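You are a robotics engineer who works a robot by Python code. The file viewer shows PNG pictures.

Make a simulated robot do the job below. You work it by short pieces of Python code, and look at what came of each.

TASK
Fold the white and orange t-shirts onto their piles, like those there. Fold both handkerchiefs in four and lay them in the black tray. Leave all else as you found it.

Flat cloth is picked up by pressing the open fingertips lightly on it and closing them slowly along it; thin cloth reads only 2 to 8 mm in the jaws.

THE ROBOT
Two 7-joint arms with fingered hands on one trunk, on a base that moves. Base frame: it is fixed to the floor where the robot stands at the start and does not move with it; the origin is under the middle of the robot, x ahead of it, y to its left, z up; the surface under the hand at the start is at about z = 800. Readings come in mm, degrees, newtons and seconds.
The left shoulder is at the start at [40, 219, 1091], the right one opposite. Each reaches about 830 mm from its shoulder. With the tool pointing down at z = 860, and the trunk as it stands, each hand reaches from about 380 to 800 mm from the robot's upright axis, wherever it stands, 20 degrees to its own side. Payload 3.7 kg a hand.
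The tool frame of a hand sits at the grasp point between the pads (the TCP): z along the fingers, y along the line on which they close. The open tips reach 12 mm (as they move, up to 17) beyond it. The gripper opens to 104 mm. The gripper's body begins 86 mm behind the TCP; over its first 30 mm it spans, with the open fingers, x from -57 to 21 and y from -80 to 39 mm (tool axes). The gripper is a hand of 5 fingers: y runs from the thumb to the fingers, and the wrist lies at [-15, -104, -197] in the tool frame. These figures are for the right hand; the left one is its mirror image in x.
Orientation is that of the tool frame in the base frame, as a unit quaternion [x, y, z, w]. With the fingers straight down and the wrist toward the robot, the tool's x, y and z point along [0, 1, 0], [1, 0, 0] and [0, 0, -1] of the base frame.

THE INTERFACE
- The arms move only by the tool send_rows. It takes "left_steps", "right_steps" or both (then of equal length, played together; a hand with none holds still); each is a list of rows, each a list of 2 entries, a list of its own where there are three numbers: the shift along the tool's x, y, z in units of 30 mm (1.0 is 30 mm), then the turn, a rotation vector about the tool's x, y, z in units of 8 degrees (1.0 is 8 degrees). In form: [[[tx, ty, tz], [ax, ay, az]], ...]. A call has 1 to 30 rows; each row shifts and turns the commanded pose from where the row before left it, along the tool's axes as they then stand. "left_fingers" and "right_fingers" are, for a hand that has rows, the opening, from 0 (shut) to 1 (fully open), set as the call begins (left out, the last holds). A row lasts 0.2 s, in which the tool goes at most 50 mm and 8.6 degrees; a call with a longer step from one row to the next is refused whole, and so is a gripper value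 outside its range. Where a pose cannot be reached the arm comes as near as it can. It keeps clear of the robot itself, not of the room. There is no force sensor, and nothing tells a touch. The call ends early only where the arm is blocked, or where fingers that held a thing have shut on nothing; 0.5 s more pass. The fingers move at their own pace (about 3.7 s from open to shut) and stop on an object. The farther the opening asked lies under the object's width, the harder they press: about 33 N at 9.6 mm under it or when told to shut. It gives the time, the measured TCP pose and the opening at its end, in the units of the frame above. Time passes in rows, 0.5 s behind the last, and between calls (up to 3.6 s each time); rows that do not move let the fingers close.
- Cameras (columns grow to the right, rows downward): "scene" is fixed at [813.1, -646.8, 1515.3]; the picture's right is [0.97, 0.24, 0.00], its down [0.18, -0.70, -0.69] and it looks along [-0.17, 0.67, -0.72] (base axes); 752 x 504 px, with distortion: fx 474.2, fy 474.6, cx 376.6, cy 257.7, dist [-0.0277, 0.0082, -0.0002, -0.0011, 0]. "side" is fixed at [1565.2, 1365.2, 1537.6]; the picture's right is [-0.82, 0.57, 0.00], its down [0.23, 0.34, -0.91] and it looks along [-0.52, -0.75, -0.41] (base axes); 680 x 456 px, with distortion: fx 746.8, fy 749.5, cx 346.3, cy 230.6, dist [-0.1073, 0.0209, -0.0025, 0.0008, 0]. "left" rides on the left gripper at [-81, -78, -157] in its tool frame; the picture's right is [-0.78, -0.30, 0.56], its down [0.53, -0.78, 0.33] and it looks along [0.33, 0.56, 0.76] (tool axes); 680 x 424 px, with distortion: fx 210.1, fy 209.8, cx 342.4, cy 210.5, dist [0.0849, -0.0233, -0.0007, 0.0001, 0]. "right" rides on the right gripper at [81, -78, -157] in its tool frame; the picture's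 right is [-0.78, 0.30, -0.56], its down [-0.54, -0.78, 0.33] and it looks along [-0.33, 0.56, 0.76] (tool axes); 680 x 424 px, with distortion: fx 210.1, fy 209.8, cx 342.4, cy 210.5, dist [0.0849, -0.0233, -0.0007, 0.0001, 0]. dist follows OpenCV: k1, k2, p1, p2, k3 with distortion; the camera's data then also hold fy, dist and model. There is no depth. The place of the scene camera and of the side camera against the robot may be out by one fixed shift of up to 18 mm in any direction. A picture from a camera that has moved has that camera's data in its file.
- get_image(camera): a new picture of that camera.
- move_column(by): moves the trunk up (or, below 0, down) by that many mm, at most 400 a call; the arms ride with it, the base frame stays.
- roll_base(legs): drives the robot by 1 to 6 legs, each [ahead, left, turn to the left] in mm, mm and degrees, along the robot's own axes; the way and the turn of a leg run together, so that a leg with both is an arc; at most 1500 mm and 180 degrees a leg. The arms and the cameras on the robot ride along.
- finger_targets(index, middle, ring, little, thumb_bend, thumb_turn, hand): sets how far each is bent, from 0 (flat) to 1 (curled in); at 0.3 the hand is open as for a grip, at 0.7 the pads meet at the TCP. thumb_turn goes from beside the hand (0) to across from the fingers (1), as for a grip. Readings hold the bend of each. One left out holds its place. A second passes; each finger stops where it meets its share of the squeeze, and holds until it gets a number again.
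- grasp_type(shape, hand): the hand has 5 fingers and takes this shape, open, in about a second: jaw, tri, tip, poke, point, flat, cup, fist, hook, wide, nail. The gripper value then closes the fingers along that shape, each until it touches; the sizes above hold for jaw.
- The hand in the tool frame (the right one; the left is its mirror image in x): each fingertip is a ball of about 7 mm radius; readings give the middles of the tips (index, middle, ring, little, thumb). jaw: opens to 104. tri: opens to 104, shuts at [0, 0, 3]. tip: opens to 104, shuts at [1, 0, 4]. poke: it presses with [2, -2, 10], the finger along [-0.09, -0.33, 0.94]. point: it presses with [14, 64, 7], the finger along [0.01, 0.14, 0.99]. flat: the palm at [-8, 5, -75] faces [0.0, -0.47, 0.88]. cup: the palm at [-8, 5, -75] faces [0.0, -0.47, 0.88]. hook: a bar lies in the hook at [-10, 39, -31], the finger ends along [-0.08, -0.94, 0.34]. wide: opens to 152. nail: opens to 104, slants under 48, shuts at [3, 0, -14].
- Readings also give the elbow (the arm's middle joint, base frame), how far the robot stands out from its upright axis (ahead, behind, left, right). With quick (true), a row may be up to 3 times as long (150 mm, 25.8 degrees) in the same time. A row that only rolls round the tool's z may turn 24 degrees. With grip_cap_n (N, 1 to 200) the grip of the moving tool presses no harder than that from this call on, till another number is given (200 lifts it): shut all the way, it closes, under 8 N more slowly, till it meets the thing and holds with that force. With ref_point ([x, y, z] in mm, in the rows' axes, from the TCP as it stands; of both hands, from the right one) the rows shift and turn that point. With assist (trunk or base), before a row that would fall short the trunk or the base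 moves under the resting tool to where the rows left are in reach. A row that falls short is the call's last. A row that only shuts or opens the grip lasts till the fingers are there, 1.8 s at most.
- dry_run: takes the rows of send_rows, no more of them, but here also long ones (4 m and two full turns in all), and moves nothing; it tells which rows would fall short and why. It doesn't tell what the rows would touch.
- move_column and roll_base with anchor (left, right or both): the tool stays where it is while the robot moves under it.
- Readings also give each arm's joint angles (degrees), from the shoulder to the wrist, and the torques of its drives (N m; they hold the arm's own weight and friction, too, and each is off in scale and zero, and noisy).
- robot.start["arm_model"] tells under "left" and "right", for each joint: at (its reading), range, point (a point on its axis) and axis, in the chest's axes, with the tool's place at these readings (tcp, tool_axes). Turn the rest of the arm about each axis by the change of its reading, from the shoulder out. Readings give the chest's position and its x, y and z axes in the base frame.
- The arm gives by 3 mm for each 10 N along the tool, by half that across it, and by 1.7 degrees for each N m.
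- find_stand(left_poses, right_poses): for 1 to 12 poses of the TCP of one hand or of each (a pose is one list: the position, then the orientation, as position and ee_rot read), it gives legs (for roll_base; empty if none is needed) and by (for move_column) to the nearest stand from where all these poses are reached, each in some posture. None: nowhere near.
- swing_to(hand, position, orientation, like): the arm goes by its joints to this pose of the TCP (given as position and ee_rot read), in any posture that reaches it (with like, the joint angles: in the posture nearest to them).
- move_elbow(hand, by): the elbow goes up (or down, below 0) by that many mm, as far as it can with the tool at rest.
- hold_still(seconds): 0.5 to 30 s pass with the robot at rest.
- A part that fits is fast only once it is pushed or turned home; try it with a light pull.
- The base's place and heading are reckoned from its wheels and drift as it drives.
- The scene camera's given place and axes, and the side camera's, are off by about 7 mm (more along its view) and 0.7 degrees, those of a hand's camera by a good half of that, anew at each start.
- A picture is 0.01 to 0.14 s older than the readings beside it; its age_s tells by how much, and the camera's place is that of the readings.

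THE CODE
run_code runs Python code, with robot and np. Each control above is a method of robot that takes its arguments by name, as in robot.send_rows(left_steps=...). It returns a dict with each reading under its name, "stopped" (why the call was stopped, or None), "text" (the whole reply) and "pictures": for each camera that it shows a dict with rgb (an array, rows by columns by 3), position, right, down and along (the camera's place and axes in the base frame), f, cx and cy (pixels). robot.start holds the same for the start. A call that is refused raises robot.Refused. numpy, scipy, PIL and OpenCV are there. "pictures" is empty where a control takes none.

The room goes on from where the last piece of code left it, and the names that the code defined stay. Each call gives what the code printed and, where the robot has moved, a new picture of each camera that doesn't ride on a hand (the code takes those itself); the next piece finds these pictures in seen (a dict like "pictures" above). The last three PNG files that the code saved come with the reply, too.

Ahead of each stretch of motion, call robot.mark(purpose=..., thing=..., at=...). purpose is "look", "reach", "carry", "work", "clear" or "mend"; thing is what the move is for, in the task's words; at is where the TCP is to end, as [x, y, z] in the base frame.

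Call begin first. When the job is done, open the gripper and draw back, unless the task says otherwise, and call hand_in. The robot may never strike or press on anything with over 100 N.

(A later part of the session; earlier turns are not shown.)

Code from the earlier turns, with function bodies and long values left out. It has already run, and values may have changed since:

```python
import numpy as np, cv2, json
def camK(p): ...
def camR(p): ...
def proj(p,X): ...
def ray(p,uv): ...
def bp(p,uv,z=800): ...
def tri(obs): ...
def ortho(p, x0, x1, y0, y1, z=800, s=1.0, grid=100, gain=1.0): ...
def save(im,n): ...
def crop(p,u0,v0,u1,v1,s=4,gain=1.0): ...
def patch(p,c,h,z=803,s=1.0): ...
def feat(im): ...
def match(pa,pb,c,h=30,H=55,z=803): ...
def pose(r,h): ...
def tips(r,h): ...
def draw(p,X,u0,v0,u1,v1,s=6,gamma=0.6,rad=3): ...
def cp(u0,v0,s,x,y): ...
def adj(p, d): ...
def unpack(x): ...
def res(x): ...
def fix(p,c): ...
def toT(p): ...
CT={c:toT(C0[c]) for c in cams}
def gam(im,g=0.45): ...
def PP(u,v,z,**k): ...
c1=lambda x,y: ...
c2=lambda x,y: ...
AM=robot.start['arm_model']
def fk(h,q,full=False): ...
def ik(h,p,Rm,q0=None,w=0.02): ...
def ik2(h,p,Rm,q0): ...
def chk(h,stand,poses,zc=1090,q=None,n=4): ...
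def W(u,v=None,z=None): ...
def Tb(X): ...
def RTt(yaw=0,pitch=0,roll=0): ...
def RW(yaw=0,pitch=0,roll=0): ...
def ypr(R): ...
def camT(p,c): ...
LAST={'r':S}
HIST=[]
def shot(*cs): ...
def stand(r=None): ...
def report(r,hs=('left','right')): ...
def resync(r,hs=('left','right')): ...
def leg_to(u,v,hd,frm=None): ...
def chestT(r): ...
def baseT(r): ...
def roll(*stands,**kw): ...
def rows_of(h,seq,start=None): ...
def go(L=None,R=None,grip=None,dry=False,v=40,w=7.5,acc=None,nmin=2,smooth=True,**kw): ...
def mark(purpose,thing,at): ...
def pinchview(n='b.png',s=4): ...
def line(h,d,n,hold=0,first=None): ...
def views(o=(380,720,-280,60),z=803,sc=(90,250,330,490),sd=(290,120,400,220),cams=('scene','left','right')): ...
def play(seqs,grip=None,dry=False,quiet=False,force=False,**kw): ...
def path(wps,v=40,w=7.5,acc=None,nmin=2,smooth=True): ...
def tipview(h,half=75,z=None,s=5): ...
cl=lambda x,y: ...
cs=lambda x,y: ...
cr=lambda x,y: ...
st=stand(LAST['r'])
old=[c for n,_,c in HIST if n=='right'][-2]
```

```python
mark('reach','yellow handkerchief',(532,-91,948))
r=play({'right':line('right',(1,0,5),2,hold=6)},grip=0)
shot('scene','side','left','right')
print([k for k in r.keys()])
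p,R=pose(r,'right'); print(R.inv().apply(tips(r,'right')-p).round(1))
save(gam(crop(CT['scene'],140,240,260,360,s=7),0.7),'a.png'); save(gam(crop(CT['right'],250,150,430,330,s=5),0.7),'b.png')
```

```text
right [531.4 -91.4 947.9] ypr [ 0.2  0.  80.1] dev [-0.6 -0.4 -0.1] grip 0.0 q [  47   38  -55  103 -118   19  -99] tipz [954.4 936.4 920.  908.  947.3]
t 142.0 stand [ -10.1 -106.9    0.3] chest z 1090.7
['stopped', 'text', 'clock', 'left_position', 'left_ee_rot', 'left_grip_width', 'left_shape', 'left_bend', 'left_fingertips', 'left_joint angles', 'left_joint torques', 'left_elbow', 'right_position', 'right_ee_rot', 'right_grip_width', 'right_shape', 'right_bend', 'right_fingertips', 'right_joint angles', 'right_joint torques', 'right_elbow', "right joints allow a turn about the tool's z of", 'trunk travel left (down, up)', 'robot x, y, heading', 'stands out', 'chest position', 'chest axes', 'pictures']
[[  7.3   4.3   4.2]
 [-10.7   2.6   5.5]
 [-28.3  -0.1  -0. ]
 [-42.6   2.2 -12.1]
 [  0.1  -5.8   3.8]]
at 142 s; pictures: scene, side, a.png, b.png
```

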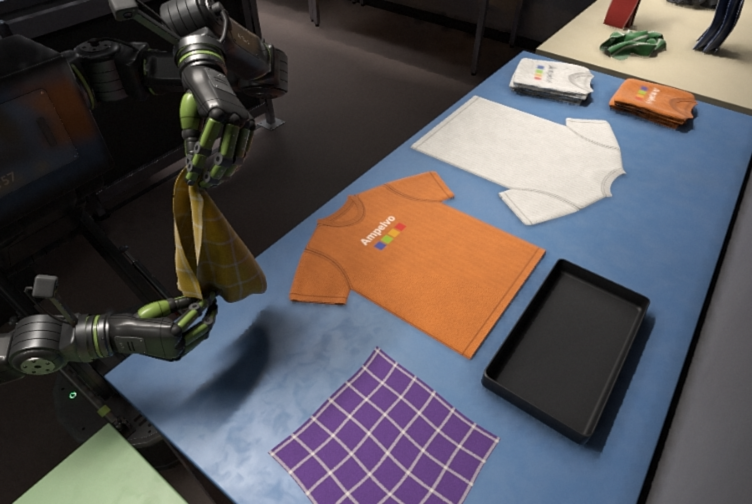

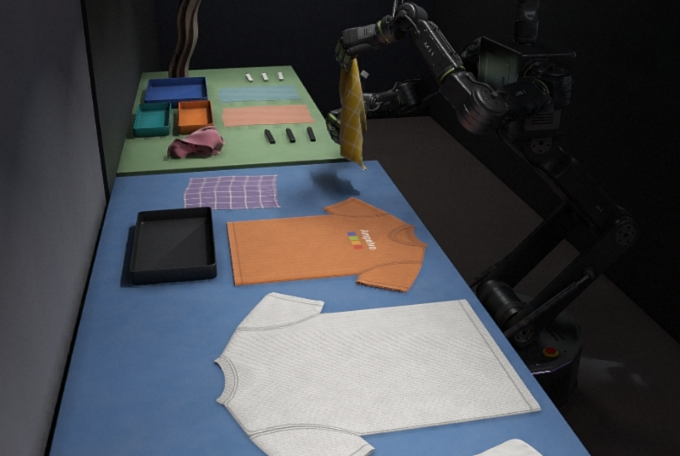

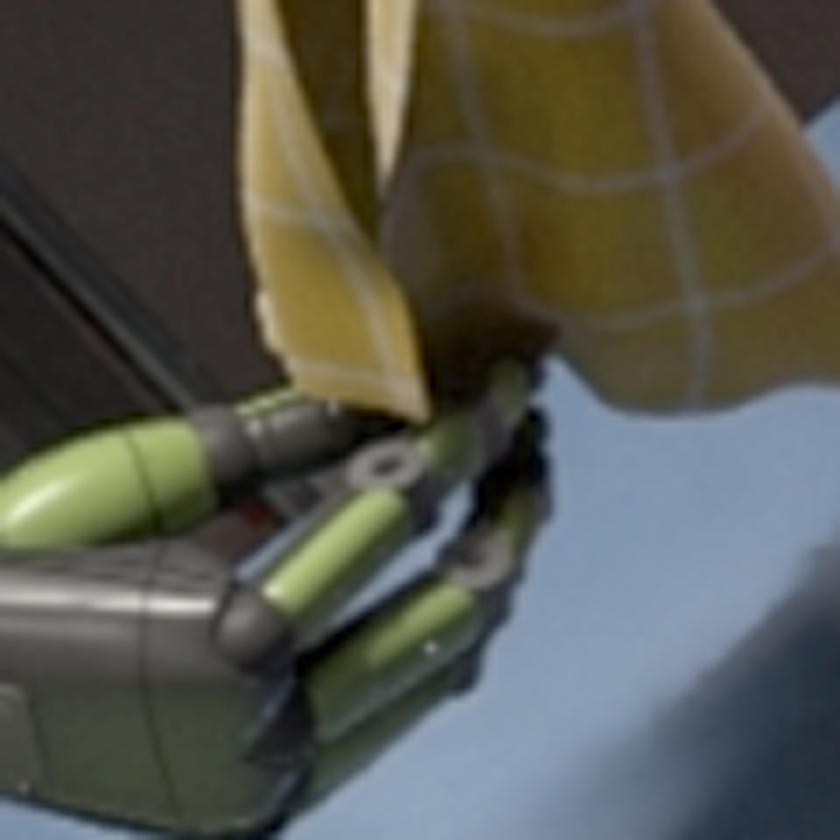

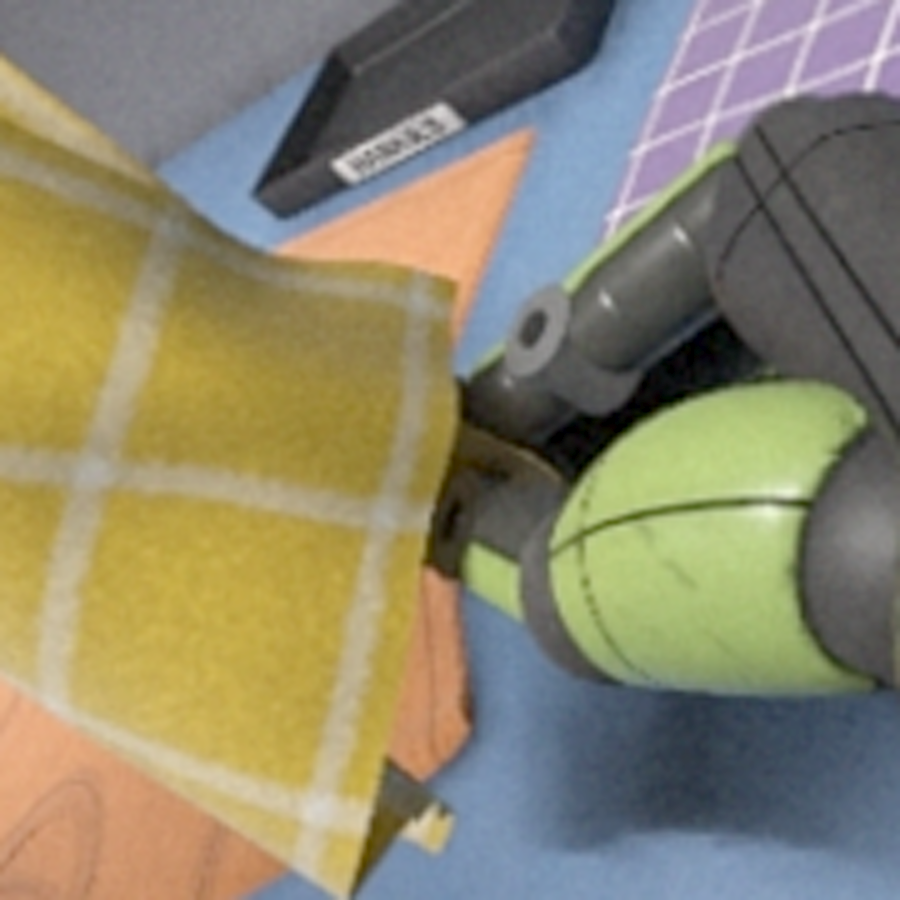

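```python
qL=LAST['r']['left_joint angles']; qR=LAST['r']['right_joint angles']
for st in [(187,324,-50),(130,280,-45),(150,380,-55),(80,200,-35)]:
    print(st); hd=st[2]
    chk('left',st,[(592,-50,1060,-90,0,-10),(592,-190,930,-90,0,-10),(592,-50,815,-90,25,-10)],q=qL)
    chk('right',st,[(387,-50,1060,-90,0,20),(387,-190,930,-90,0,20),(387,-50,815,-90,25,20)],q=qR)
print('overhang')
for st in [(-250,-100,0),(-180,-100,0),(-300,-100,0)]:
    print(st)
    chk('left',st,[(388,-60,800,-10,60,-10),(420,-60,1050,-10,20,-12)],q=qL)
    chk('right',st,[(388,-145,800,10,60,10),(420,-145,1050,10,20,12)],q=qR)
```

```text
(187, 324, -50)
l (592, -50, 1060, -90, 0, -10) err 0(0) mm 0 deg [ 85  26 -50  81  80 -89  14] el [ 331  343 1079] wr [ 498  174 1252]
l (592, -190, 930, -90, 0, -10) err 0(0) mm 0 deg [ 81   3 -53  42  69 -70  -6] el [ 354  218 1052] wr [ 606   85 1122]
l (592, -50, 815, -90, 25, -10) err 0(0) mm 0 deg [ 49  43 -61  98  65 -30   6] el [231 422 939] wr [444 220 945]
r (387, -50, 1060, -90, 0, 20) err 0(0) mm 0 deg [ 117   33  -85  125 -100  105  -46] el [ 284 -375 1217] wr [ 283  -83 1240]
r (387, -190, 930, -90, 0, 20) err 0(0) mm 0 deg [  91   47  -88  117 -129   88  -64] el [ 267 -439 1097] wr [ 390 -173 1110]
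r (387, -50, 815, -90, 25, 20) err 0(0) mm 0 deg [  98    5 -133  127 -142  111   -5] el [ 354 -232 1120] wr [232 -40 934]
(130, 280, -45)
l (592, -50, 1060, -90, 0, -10) err 0(0) mm 0 deg [ 85  26 -48  75  83 -90   3] el [ 330  345 1081] wr [ 521  202 1252]
l (592, -190, 930, -90, 0, -10) err 0(0) mm 0 deg [ 82   1 -51  35  73 -72 -17] el [ 354  212 1061] wr [ 620  103 1122]
l (592, -50, 815, -90, 25, -10) err 0(0) mm 0 deg [ 47  42 -54  91  85 -36 -18] el [229 418 931] wr [471 252 945]
r (387, -50, 1060, -90, 0, 20) err 0(0) mm 0 deg [121  24 -89 120 -97 105 -37] el [ 294 -329 1244] wr [ 284  -35 1240]
r (387, -190, 930, -90, 0, 20) err 0(0) mm 0 deg [  96   41  -94  117 -127   93  -53] el [ 289 -412 1117] wr [ 383 -134 1110]
r (387, -50, 815, -90, 25, 20) err 0(0) mm 0 deg [ 101   -7 -133  120 -127  108    1] el [ 348 -167 1139] wr [237  11 934]
(150, 380, -55)
l (592, -50, 1060, -90, 0, -10) err 0(0) mm 0 deg [ 88  24 -49  65  77 -87   5] el [ 334  336 1092] wr [ 548  215 1252]
l (592, -190, 930, -90, 0, -10) err 9(9) mm 3 deg [ 90  -5 -51   8  75 -62 -25] el [ 353  177 1105] wr [ 643  137 1118]
l (592, -50, 815, -90, 25, -10) err 0(0) mm 0 deg [ 51  40 -57  85  76 -31  -6] el [242 412 941] wr [490 256 945]
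r (387, -50, 1060, -90, 0, 20) err 0(0) mm 0 deg [ 106   27  -79  109 -112  103  -61] el [ 318 -343 1176] wr [ 356  -59 1240]
r (387, -190, 930, -90, 0, 20) err 0(0) mm 0 deg [  84   34  -78   96 -133   84  -79] el [ 310 -381 1067] wr [ 470 -140 1110]
r (387, -50, 815, -90, 25, 20) err 0(0) mm 0 deg [  91   12 -123  114 -154  102  -27] el [ 352 -267 1087] wr [301 -21 934]
(80, 200, -35)
l (592, -50, 1060, -90, 0, -10) err 0(0) mm 0 deg [ 86  23 -47  67  87 -92  -9] el [ 337  328 1085] wr [ 543  203 1252]
l (592, -190, 930, -90, 0, -10) err 0(0) mm 0 deg [ 84  -2 -50  29  78 -75 -28] el [ 354  193 1071] wr [ 623   88 1122]
l (592, -50, 815, -90, 25, -10) err 0(0) mm 0 deg [ 47  36 -47  82  97 -47 -38] el [242 394 921] wr [502 261 945]
r (387, -50, 1060, -90, 0, 20) err 0(0) mm 0 deg [128  15 -95 116 -87 105 -23] el [ 285 -280 1282] wr [ 268   10 1240]
r (387, -190, 930, -90, 0, 20) err 0(0) mm 0 deg [ 107   36 -106  122 -118   96  -33] el [ 296 -388 1167] wr [ 348 -105 1110]
r (387, -50, 815, -90, 25, 20) err 0(0) mm 0 deg [ 103  -17 -131  112 -111  108    8] el [ 333 -113 1144] wr [230  64 934]
overhang
(-250, -100, 0)
l (388, -60, 800, -10, 60, -10) err 0(0) mm 0 deg [ 44  26 -74  79 -68 -39 126] el [246 340 882] wr [432 126 805]
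l (420, -60, 1050, -10, 20, -12) err 0(0) mm 0 deg [ 90  24 -71  77  55 -59  48] el [ 335  332 1098] wr [ 519  123 1193]
r (388, -145, 800, 10, 60, 10) err 7(7) mm 7 deg [  23   11  -28   77 -162   -4 -170] el [ 175 -272  809] wr [ 446 -160  805]
r (420, -145, 1050, 10, 20, 12) err 0(6) mm 0 deg [  71   11  -34   78 -147   76 -151] el [ 340 -268 1007] wr [ 519 -128 1193]
(-180, -100, 0)
l (388, -60, 800, -10, 60, -10) err 0(0) mm 0 deg [ 40  32 -79  95 -64 -49 118] el [222 373 882] wr [362 126 805]
l (420, -60, 1050, -10, 20, -12) err 0(0) mm 0 deg [ 87  30 -67  97  50 -69  58] el [ 321  363 1083] wr [ 449  123 1193]
r (388, -145, 800, 10, 60, 10) err 11(11) mm 10 deg [  11   15  -26   93 -162   -1 -170] el [ 115 -293  792] wr [ 381 -171  805]
r (420, -145, 1050, 10, 20, 12) err 0(9) mm 0 deg [  66   14  -33   97 -148   87 -144] el [ 327 -287  978] wr [ 449 -128 1193]
(-300, -100, 0)
l (388, -60, 800, -10, 60, -10) err 0(0) mm 0 deg [ 46  19 -68  65 -78 -31 135] el [262 305 882] wr [482 126 805]
l (420, -60, 1050, -10, 20, -12) err 0(0) mm 0 deg [ 93  17 -74  60  62 -52  39] el [ 346  296 1113] wr [ 569  123 1193]
r (388, -145, 800, 10, 60, 10) err 5(5) mm 5 deg [  31    8  -29   63 -162   -9 -170] el [ 218 -253  831] wr [ 492 -151  804]
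r (420, -145, 1050, 10, 20, 12) err 0(4) mm 0 deg [  78    8  -38   60 -142   66 -156] el [ 350 -253 1042] wr [ 569 -128 1193]
at 142 s; pictures: none, as the robot has not moved
```

```python
for st in [(130,280,-45),(120,330,-55),(60,200,-40),(20,100,-30)]:
    print(st); hd=st[2]
    chk('left',st,[(592,-160,1060,-90,0,-10),(592,-25,930,-90,0,-10),(592,-155,815,-90,-15,-8)],q=qL)
    chk('right',st,[(387,-160,1060,-90,0,40),(387,-25,930,-90,0,40),(387,-155,815,-90,-15,30)],q=qR)
```

```text
(130, 280, -45)
l (592, -160, 1060, -90, 0, -10) err 0(0) mm 0 deg [ 94   4 -50  37  77 -83 -11] el [ 353  228 1128] wr [ 599  124 1252]
l (592, -25, 930, -90, 0, -10) err 0(0) mm 0 deg [ 67  34 -47  88  77 -80   2] el [294 382 996] wr [ 503  219 1122]
l (592, -155, 815, -90, -15, -8) err 0(0) mm 0 deg [ 80  -5 -61  18  74 -72 -23] el [ 349  174 1044] wr [ 628   85 1029]
r (387, -160, 1060, -90, 0, 40) err 0(0) mm 0 deg [  90   44  -65  127 -129  102  -52] el [ 280 -425 1098] wr [ 321 -153 1201]
r (387, -25, 930, -90, 0, 40) err 0(0) mm 0 deg [ 103   22 -106  140 -134  102   -3] el [ 333 -318 1156] wr [ 226  -58 1071]
r (387, -155, 815, -90, -15, 30) err 0(0) mm 0 deg [  84   46 -101  118 -136   71  -38] el [ 271 -433 1063] wr [ 369 -163 1000]
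(120, 330, -55)
l (592, -160, 1060, -90, 0, -10) err 0(0) mm 0 deg [ 96  10 -50  31  75 -82 -13] el [ 350  259 1137] wr [ 615  206 1252]
l (592, -25, 930, -90, 0, -10) err 0(0) mm 0 deg [ 66  41 -45  87  77 -79   3] el [ 272  415 1001] wr [ 504  283 1122]
l (592, -155, 815, -90, -15, -8) err 3(3) mm 1 deg [ 82  -1 -64   8  80 -69 -27] el [ 353  195 1058] wr [ 644  173 1029]
r (387, -160, 1060, -90, 0, 40) err 0(0) mm 0 deg [  83   31  -59  110 -136   94  -67] el [ 318 -366 1066] wr [ 390 -116 1201]
r (387, -25, 930, -90, 0, 40) err 0(0) mm 0 deg [  85   23  -90  129 -147   99  -31] el [ 336 -326 1065] wr [ 279  -38 1071]
r (387, -155, 815, -90, -15, 30) err 0(0) mm 0 deg [  77   34  -90  100 -133   68  -57] el [ 306 -378 1028] wr [ 438 -117 1000]
(60, 200, -40)
l (592, -160, 1060, -90, 0, -10) err 0(0) mm 0 deg [ 95   8 -48  34  81 -87 -22] el [ 352  250 1131] wr [ 609  178 1252]
l (592, -25, 930, -90, 0, -10) err 0(0) mm 0 deg [ 66  37 -43  81  84 -83 -13] el [284 399 999] wr [ 523  281 1122]
l (592, -155, 815, -90, -15, -8) err 0(0) mm 0 deg [ 78   1 -58  22  75 -75 -31] el [ 351  209 1038] wr [ 636  136 1029]
r (387, -160, 1060, -90, 0, 40) err 0(0) mm 0 deg [ 102   31  -79  123 -125  106  -34] el [ 314 -364 1152] wr [ 309  -74 1201]
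r (387, -25, 930, -90, 0, 40) err 0(0) mm 0 deg [ 111    2 -108  127 -121  100   10] el [ 337 -209 1199] wr [ 222   29 1071]
r (387, -155, 815, -90, -15, 30) err 0(0) mm 0 deg [  87   32 -105  117 -135   80  -23] el [ 317 -370 1072] wr [ 355  -89 1000]
(20, 100, -30)
l (592, -160, 1060, -90, 0, -10) err 0(0) mm 0 deg [ 96   6 -47  28  84 -91 -33] el [ 352  237 1139] wr [ 616  176 1252]
l (592, -25, 930, -90, 0, -10) err 0(0) mm 0 deg [ 68  34 -42  72  87 -89 -27] el [ 296  384 1003] wr [ 548  293 1122]
l (592, -155, 815, -90, -15, -8) err 0(0) mm 0 deg [ 78   1 -57  23  75 -79 -40] el [ 351  207 1036] wr [ 634  130 1029]
r (387, -160, 1060, -90, 0, 40) err 0(0) mm 0 deg [ 118   20  -93  123 -110  108  -11] el [ 307 -311 1232] wr [ 276  -20 1201]
r (387, -25, 930, -90, 0, 40) err 0(0) mm 0 deg [ 116  -12 -108  116 -107  101   19] el [ 316 -133 1219] wr [ 208   96 1071]
r (387, -155, 815, -90, -15, 30) err 0(0) mm 0 deg [  91   22 -110  119 -130   88   -3] el [ 339 -321 1090] wr [ 319  -42 1000]
at 142 s; pictures: none, as the robot has not moved
```

```python
Ls=[(545,-45,1150,0,8,-38),(580,-30,1135,-12,4,-28),(629,-15,1085,-35,0,-10)]
rel=[(35,-75,-180),(-5,-152,-125),(-116,-165,0)]
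ori=[(3,0,75),(-10,0,58),(-35,0,35)]
Rs=[tuple(np.add(l[:3],d))+o for l,d,o in zip(Ls,rel,ori)]
sq=path({'left':Ls,'right':Rs},v=25,w=6)
print([round(float(np.linalg.norm(a[0]-b[0]))) for a,b in zip(sq['left'],sq['right'])])
mark('work','yellow handkerchief',Rs[-1])
r=play(sq)
shot('scene','side','left','right')
save(gam(crop(CT['scene'],60,130,340,400,s=3.5),0.7),'a.png'); save(gam(np.vstack([CT['left']['rgb'],CT['right']['rgb']]),0.7),'b.png'); save(gam(crop(CT['side'],270,20,420,190,s=5),0.7),'c.png')
```

```text
[205, 202, 200, 197, 197, 199, 199, 191, 185, 182, 183, 190, 197, 202]
left [ 625.5  -17.4 1085.1] ypr [-35.4   0.2  -9.8] dev [-3.5 -2.4  0.1] grip 0.0 q [ 96  17 -57  51  83 -84   0] tipz [1082.1 1078.7 1080.6 1090.1 1082.9]
right [ 512.2 -179.7 1085.2] ypr [-35.2   0.1  35.1] dev [-0.8  0.3  0.2] grip 0.0 q [  98   35  -70  114 -122   96  -61] tipz [1085.5 1076.5 1068.9 1071.  1083.6]
t 145.9 stand [ -10.2 -106.9    0.3] chest z 1089.9
at 146 s; pictures: scene, side, a.png, b.png, c.png
```

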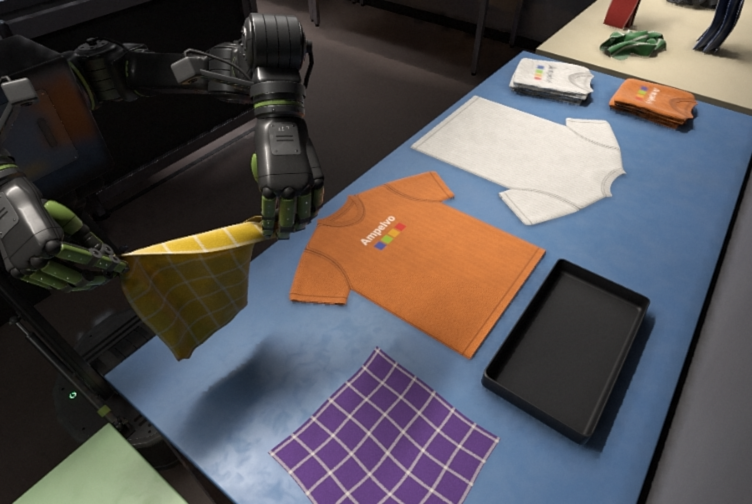

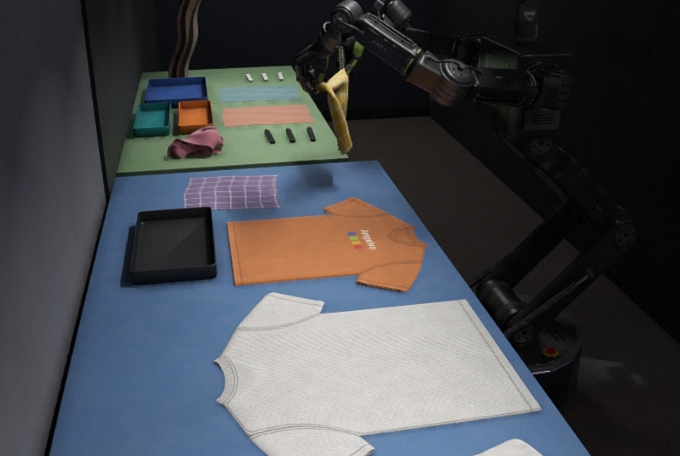

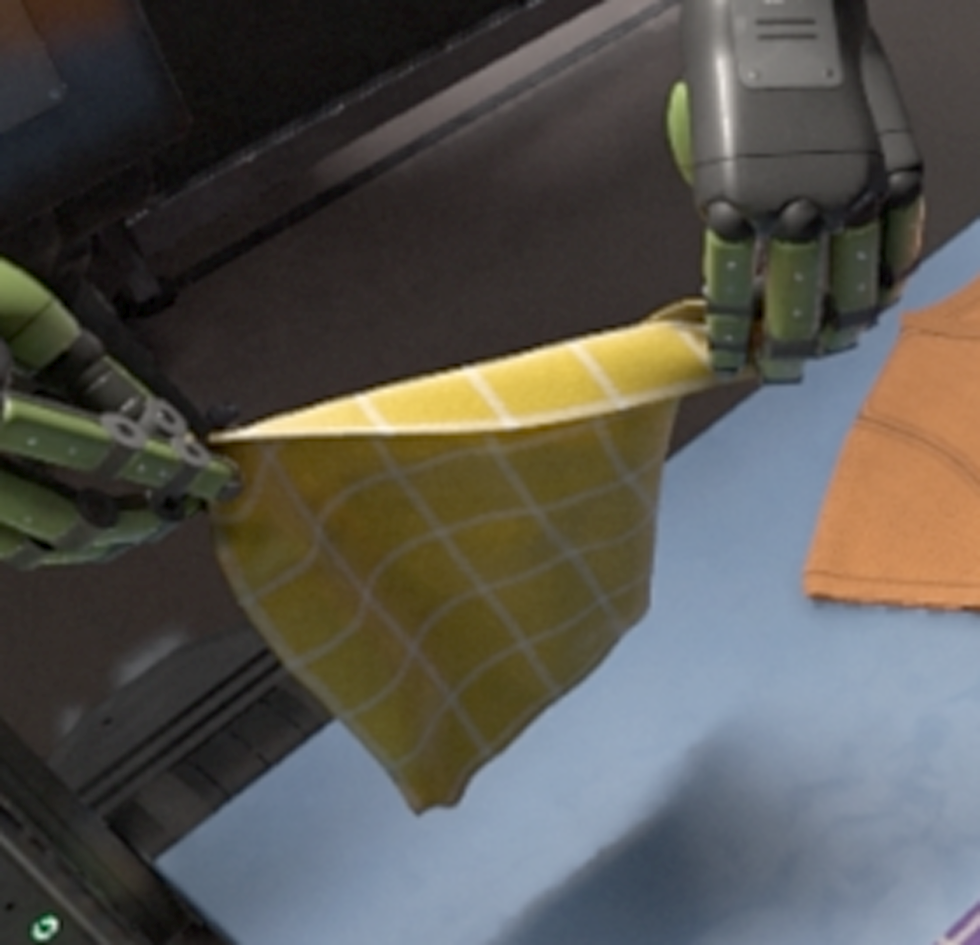

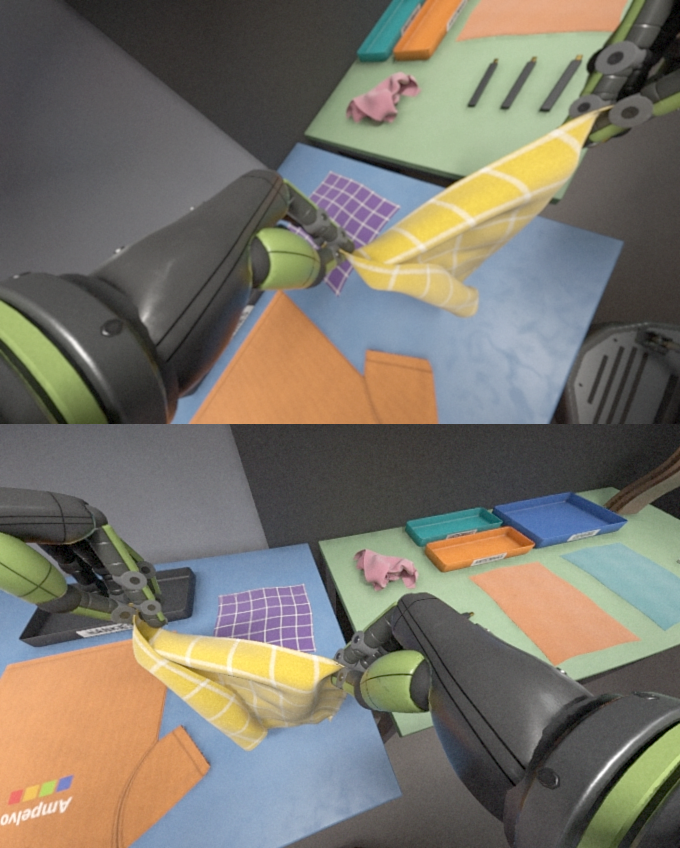

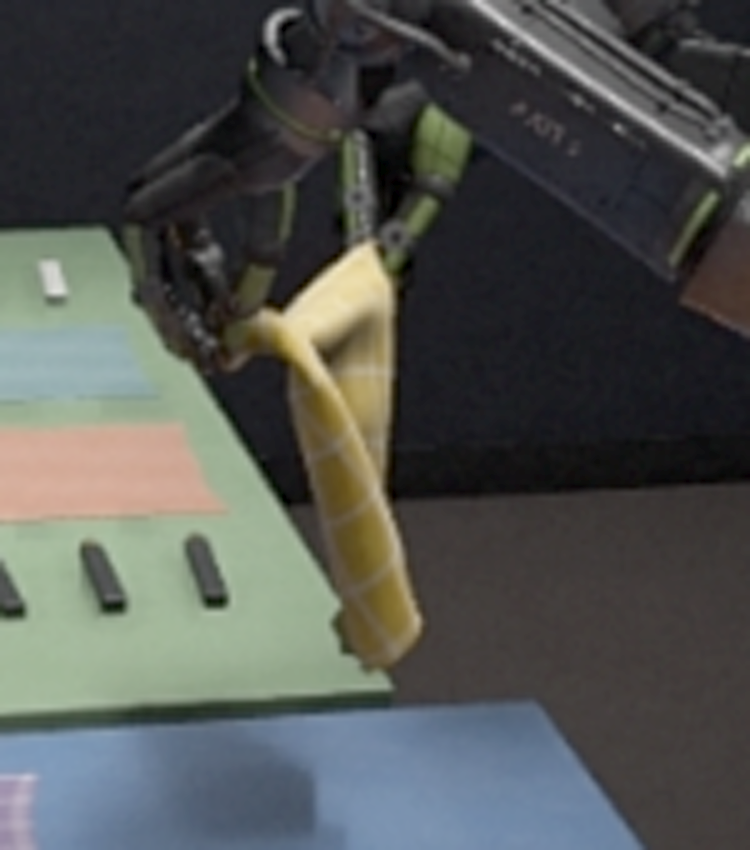

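```python
save(gam(crop(CT['left'],280,170,520,350,s=5),0.8),'a.png'); save(gam(crop(CT['right'],80,130,370,350,s=4.5),0.8),'b.png')
r=LAST['r']
for h in ('left','right'):
    p,R=pose(r,h); print(R.inv().apply(tips(r,h)-p).round(1))
```

```text
[[ -7.2   1.2   4.3]
 [  9.    4.9   5. ]
 [ 27.3   0.1  -0.2]
 [ 43.6   3.1 -12.6]
 [  2.9  -0.1   1.7]]
[[  8.    5.3   5.3]
 [-11.5  -1.6   2.5]
 [-28.3  -0.1   0. ]
 [-42.7   0.8 -12.7]
 [  0.5  -1.9   2.3]]
at 146 s; pictures: a.png, b.png
```

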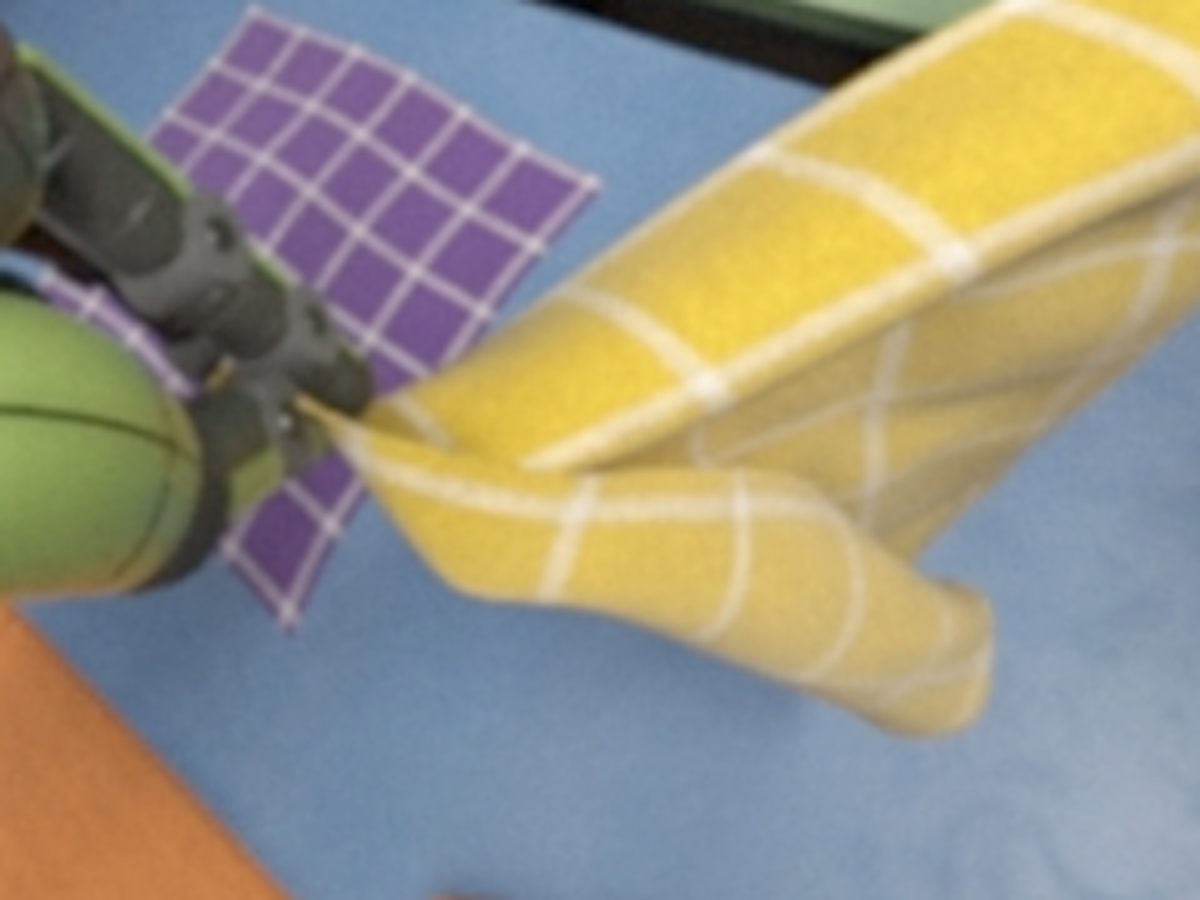

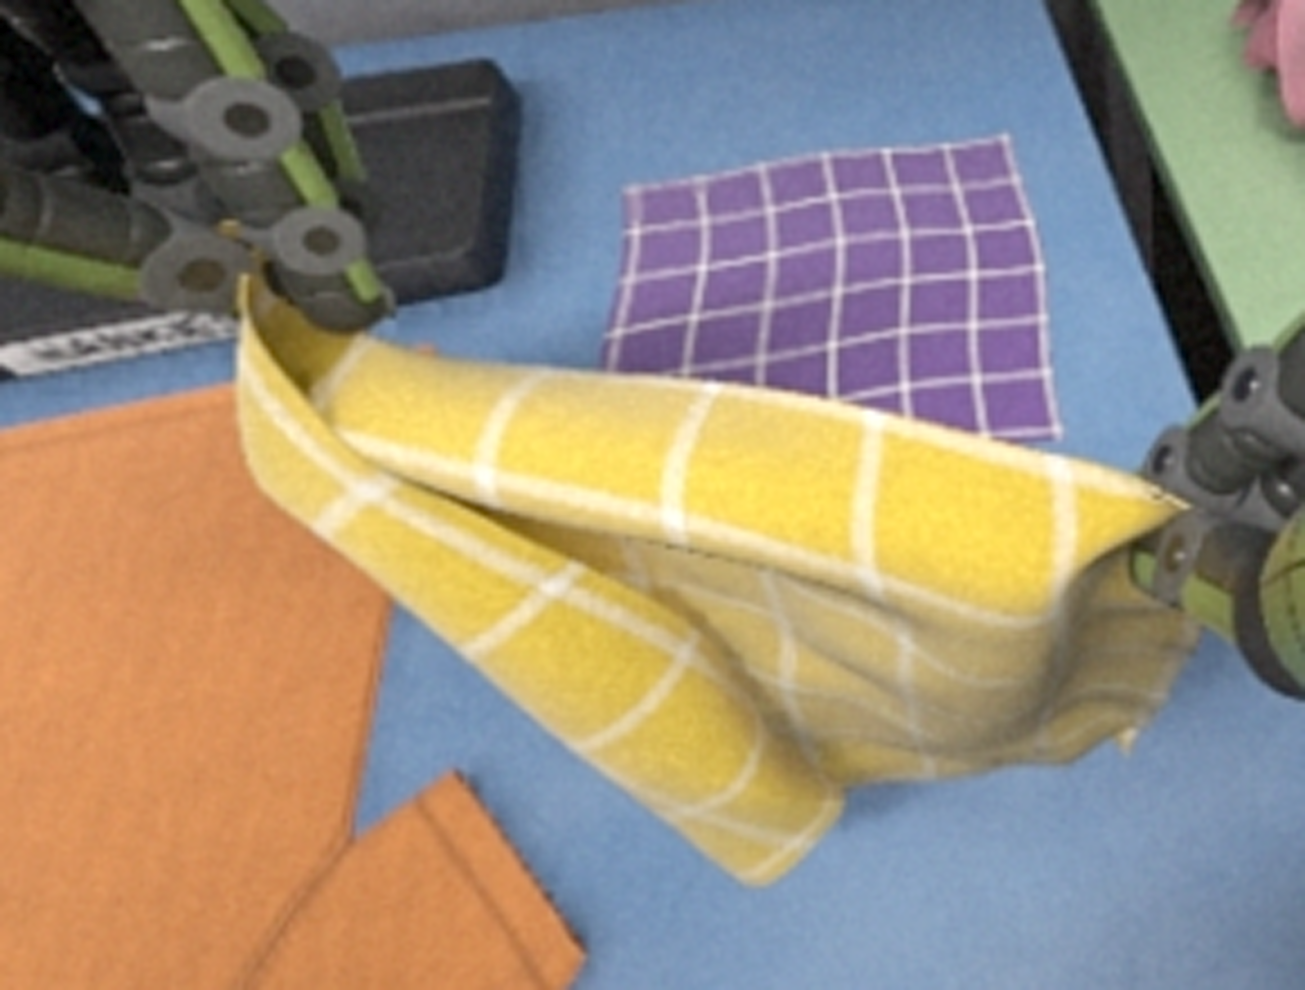

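```python
qL=LAST['r']['left_joint angles']; qR=LAST['r']['right_joint angles']
for st,yw in [((-20,-330,30),70),((0,-380,38),78),((20,-430,45),85),((-30,-280,22),62)]:
    print(st); hd=st[2]
    chk('left',st,[(387,-45,1060,0,50,0),(387,-185,925,0,50,0),(387,-55,815,0,45,0)],q=qL,n=8)
    chk('right',st,[(600,-45,1060,yw,0,0),(600,-185,925,yw,0,0),(600,-55,815,yw,0,0)],q=qR,n=8)
print(LAST['r']['stands out'])
```

```text
(-20, -330, 30)
l (387, -45, 1060, 0, 50, 0) err 0(0) mm 0 deg [ 58  41 -50 133  17 -58  54] el [255 418 969] wr [ 313  165 1107]
l (387, -185, 925, 0, 50, 0) err 0(0) mm 0 deg [ 65  24 -95 130 -23 -76  86] el [308 330 965] wr [243  44 972]
l (387, -55, 815, 0, 45, 0) err 0(0) mm 0 deg [  73   41 -115  117  -37  -55  114] el [ 276  415 1010] wr [313 154 881]
r (600, -45, 1060, 70, 0, 0) err 19(19) mm 10 deg [ 105   18  -88   58  -90   62 -170] el [ 334 -299 1173] wr [ 562 -127 1243]
r (600, -185, 925, 70, 0, 0) err 11(17) mm 7 deg [ 102   43 -104   85  -90   48 -170] el [ 279 -420 1138] wr [ 512 -243 1118]
r (600, -55, 815, 70, 0, 0) err 11(11) mm 6 deg [  90   19 -109   60  -90   35 -170] el [ 345 -303 1087] wr [ 573 -137 1008]
(0, -380, 38)
l (387, -45, 1060, 0, 50, 0) err 0(0) mm 0 deg [ 57  40 -47 126  27 -47  43] el [258 411 964] wr [ 348  172 1107]
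l (387, -185, 925, 0, 50, 0) err 0(0) mm 0 deg [ 60  28 -88 129 -21 -61  81] el [289 353 948] wr [262  62 972]
l (387, -55, 815, 0, 45, 0) err 0(0) mm 0 deg [  69   42 -106  111  -41  -40  114] el [267 419 996] wr [346 161 881]
r (600, -45, 1060, 78, 0, 0) err 22(22) mm 12 deg [ 106   24  -89   62  -90   62 -170] el [ 324 -329 1173] wr [ 556 -163 1242]
r (600, -185, 925, 78, 0, 0) err 12(19) mm 8 deg [ 105   48 -107   90  -90   46 -170] el [ 258 -442 1144] wr [ 494 -269 1118]
r (600, -55, 815, 78, 0, 0) err 13(13) mm 8 deg [  92   24 -112   65  -90   33 -170] el [ 335 -331 1094] wr [ 567 -173 1007]
(20, -430, 45)
l (387, -45, 1060, 0, 50, 0) err 0(0) mm 0 deg [ 58  38 -46 117  41 -39  29] el [265 403 964] wr [ 388  178 1107]
l (387, -185, 925, 0, 50, 0) err 0(0) mm 0 deg [ 53  31 -78 126 -15 -46  71] el [265 367 925] wr [289  79 972]
l (387, -55, 815, 0, 45, 0) err 0(0) mm 0 deg [ 59  42 -90 104 -43 -21 108] el [251 416 961] wr [384 167 881]
r (600, -45, 1060, 85, 0, 0) err 24(24) mm 14 deg [ 107   28  -91   65  -90   61 -170] el [ 316 -349 1174] wr [ 553 -189 1240]
r (600, -185, 925, 85, 0, 0) err 13(22) mm 9 deg [ 107   51 -110   93  -90   45 -170] el [ 243 -455 1148] wr [ 482 -286 1117]
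r (600, -55, 815, 85, 0, 0) err 15(15) mm 9 deg [  93   27 -114   67  -90   31 -170] el [ 328 -348 1100] wr [ 563 -199 1006]
(-30, -280, 22)
l (387, -45, 1060, 0, 50, 0) err 0(0) mm 0 deg [ 60  42 -54 140  10 -72  61] el [258 421 979] wr [ 278  157 1107]
l (387, -185, 925, 0, 50, 0) err 0(0) mm 0 deg [ 68  19 -99 130 -23 -91  89] el [322 305 975] wr [225  27 972]
l (387, -55, 815, 0, 45, 0) err 0(0) mm 0 deg [  75   39 -121  123  -34  -71  114] el [ 284  406 1016] wr [279 146 881]
r (600, -45, 1060, 62, 0, 0) err 16(16) mm 8 deg [ 105   12  -87   54  -90   63 -170] el [ 341 -267 1174] wr [ 562  -88 1245]
r (600, -185, 925, 62, 0, 0) err 9(14) mm 5 deg [ 100   37 -101   81  -90   49 -170] el [ 299 -395 1133] wr [ 527 -212 1119]
r (600, -55, 815, 62, 0, 0) err 8(8) mm 5 deg [  89   13 -107   56  -90   37 -170] el [ 351 -273 1080] wr [ 575  -98 1009]
[700.0, 380.0, 380.0, 460.0]
at 146 s; pictures: none, as the robot has not moved
```

```python
A=gam(ortho(CT['side'],-1400,900,-1500,1200,z=0,s=0.33,grid=200),0.45)
B=gam(ortho(CT['scene'],-1400,900,-1000,2400,z=0,s=0.33,grid=200),0.45)
save(A,'a.png'); save(B,'b.png'); save(gam(cv2.resize(CT['side']['rgb'],None,fx=2,fy=2),0.45),'c.png')
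```

```text
at 146 s; pictures: a.png, b.png, c.png
```

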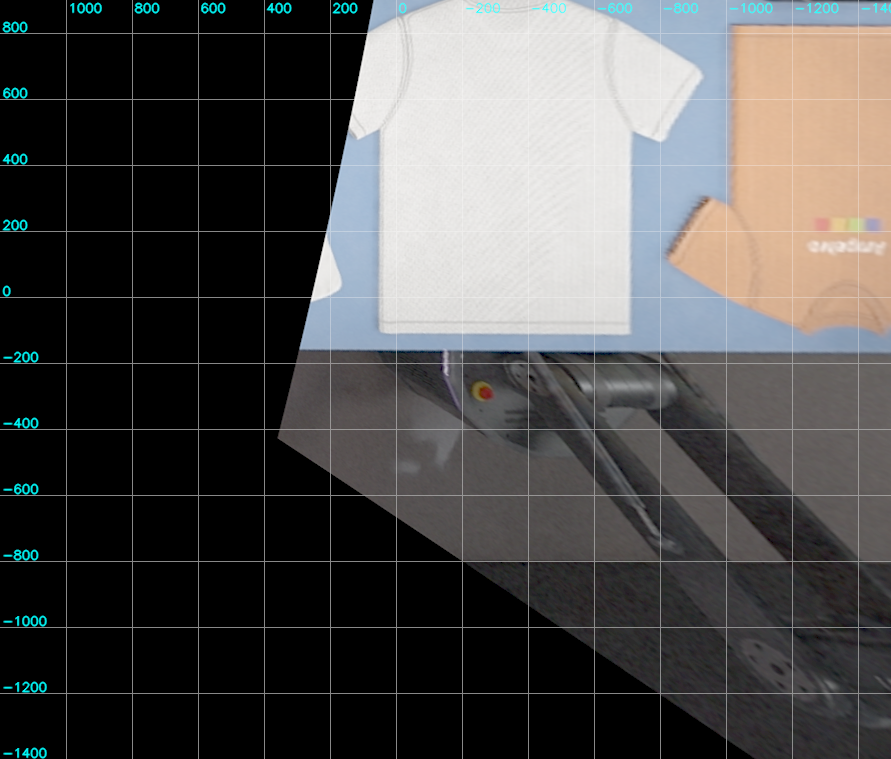

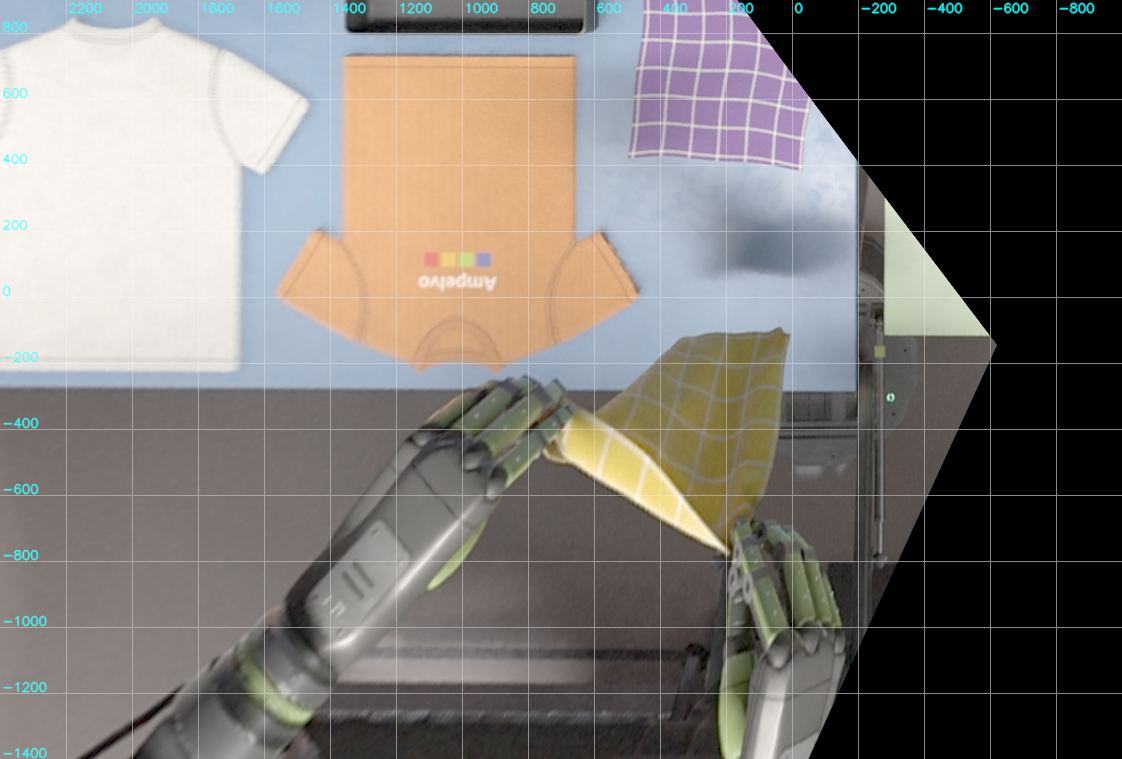

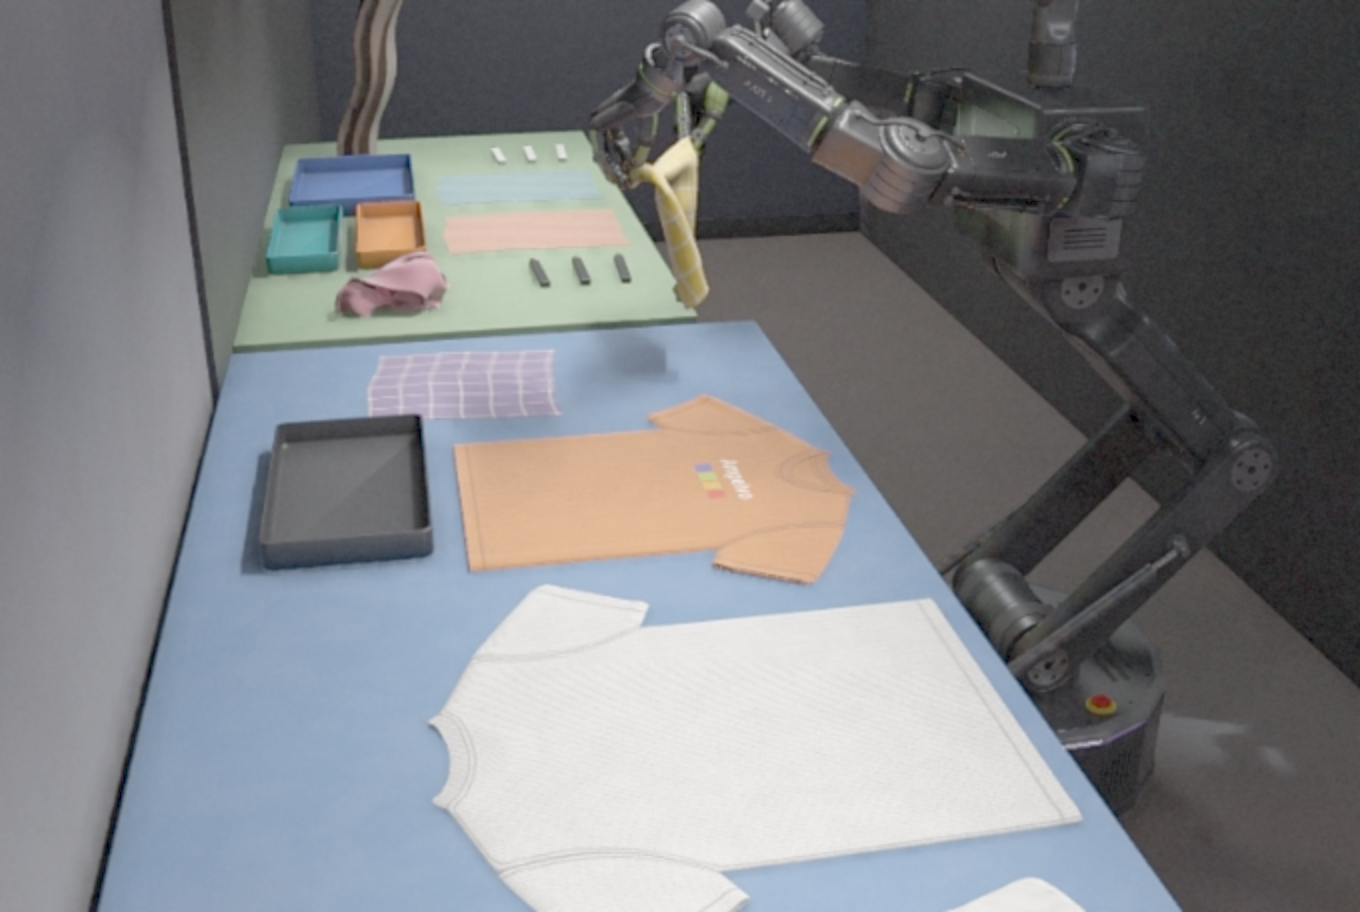

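```python
def pair(mid,ang,d,oL,oR,dz=0):
    e=np.array([np.cos(np.radians(ang)),np.sin(np.radians(ang)),0])*d/2   # left -> right direction
    m=np.array(mid,float)
    return tuple(m-e+[0,0,dz/2])+tuple(oL), tuple(m+e-[0,0,dz/2])+tuple(oR)
ws=[pair((569+2*t,-98-35*t,1085),-124.7+81.6*t,201+11*t,(-35-8*t,50*t,-10+10*t),(-35+58*t,0,35-30*t)) for t in (0.25,0.5,0.75,1)]
mark('work','yellow handkerchief',ws[-1][0])
r=go(L=[w[0] for w in ws],R=[w[1] for w in ws],v=25,w=6)
def look2(sc=(60,130,340,400),sd=(270,20,420,190)):
    shot('scene','side','left','right')
    A=crop(CT['scene'],*sc,s=850/(sc[3]-sc[1])); B=crop(CT['side'],*sd,s=850/(sd[3]-sd[1])); n=min(len(A),len(B))
    save(gam(np.hstack([A[:n],B[:n]]),0.7),'a.png')
    save(gam(cv2.resize(np.vstack([CT['left']['rgb'],CT['right']['rgb']]),None,fx=1.6,fy=1.6,interpolation=cv2.INTER_CUBIC),0.8),'b.png')
look2()
```

```text
left [ 492.6  -60.1 1084.1] ypr [-43.3  50.3   0.8] dev [-1.   0.5 -0.9] grip 0.0 q [ 59  45 -43 126  42 -43  36] tipz [1082.2 1085.1 1084.6 1094.9 1083. ]
right [ 646.3 -203.  1085.3] ypr [23.2 -0.1  5.1] dev [-2.1  2.4  0.3] grip 0.0 q [ 101   19  -70   53  -99   78 -167] tipz [1080.7 1080.3 1082.8 1094.1 1082.8]
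t 149.5 stand [ -10.1 -106.9    0.3] chest z 1090.6
at 150 s; pictures: scene, side, a.png, b.png
```

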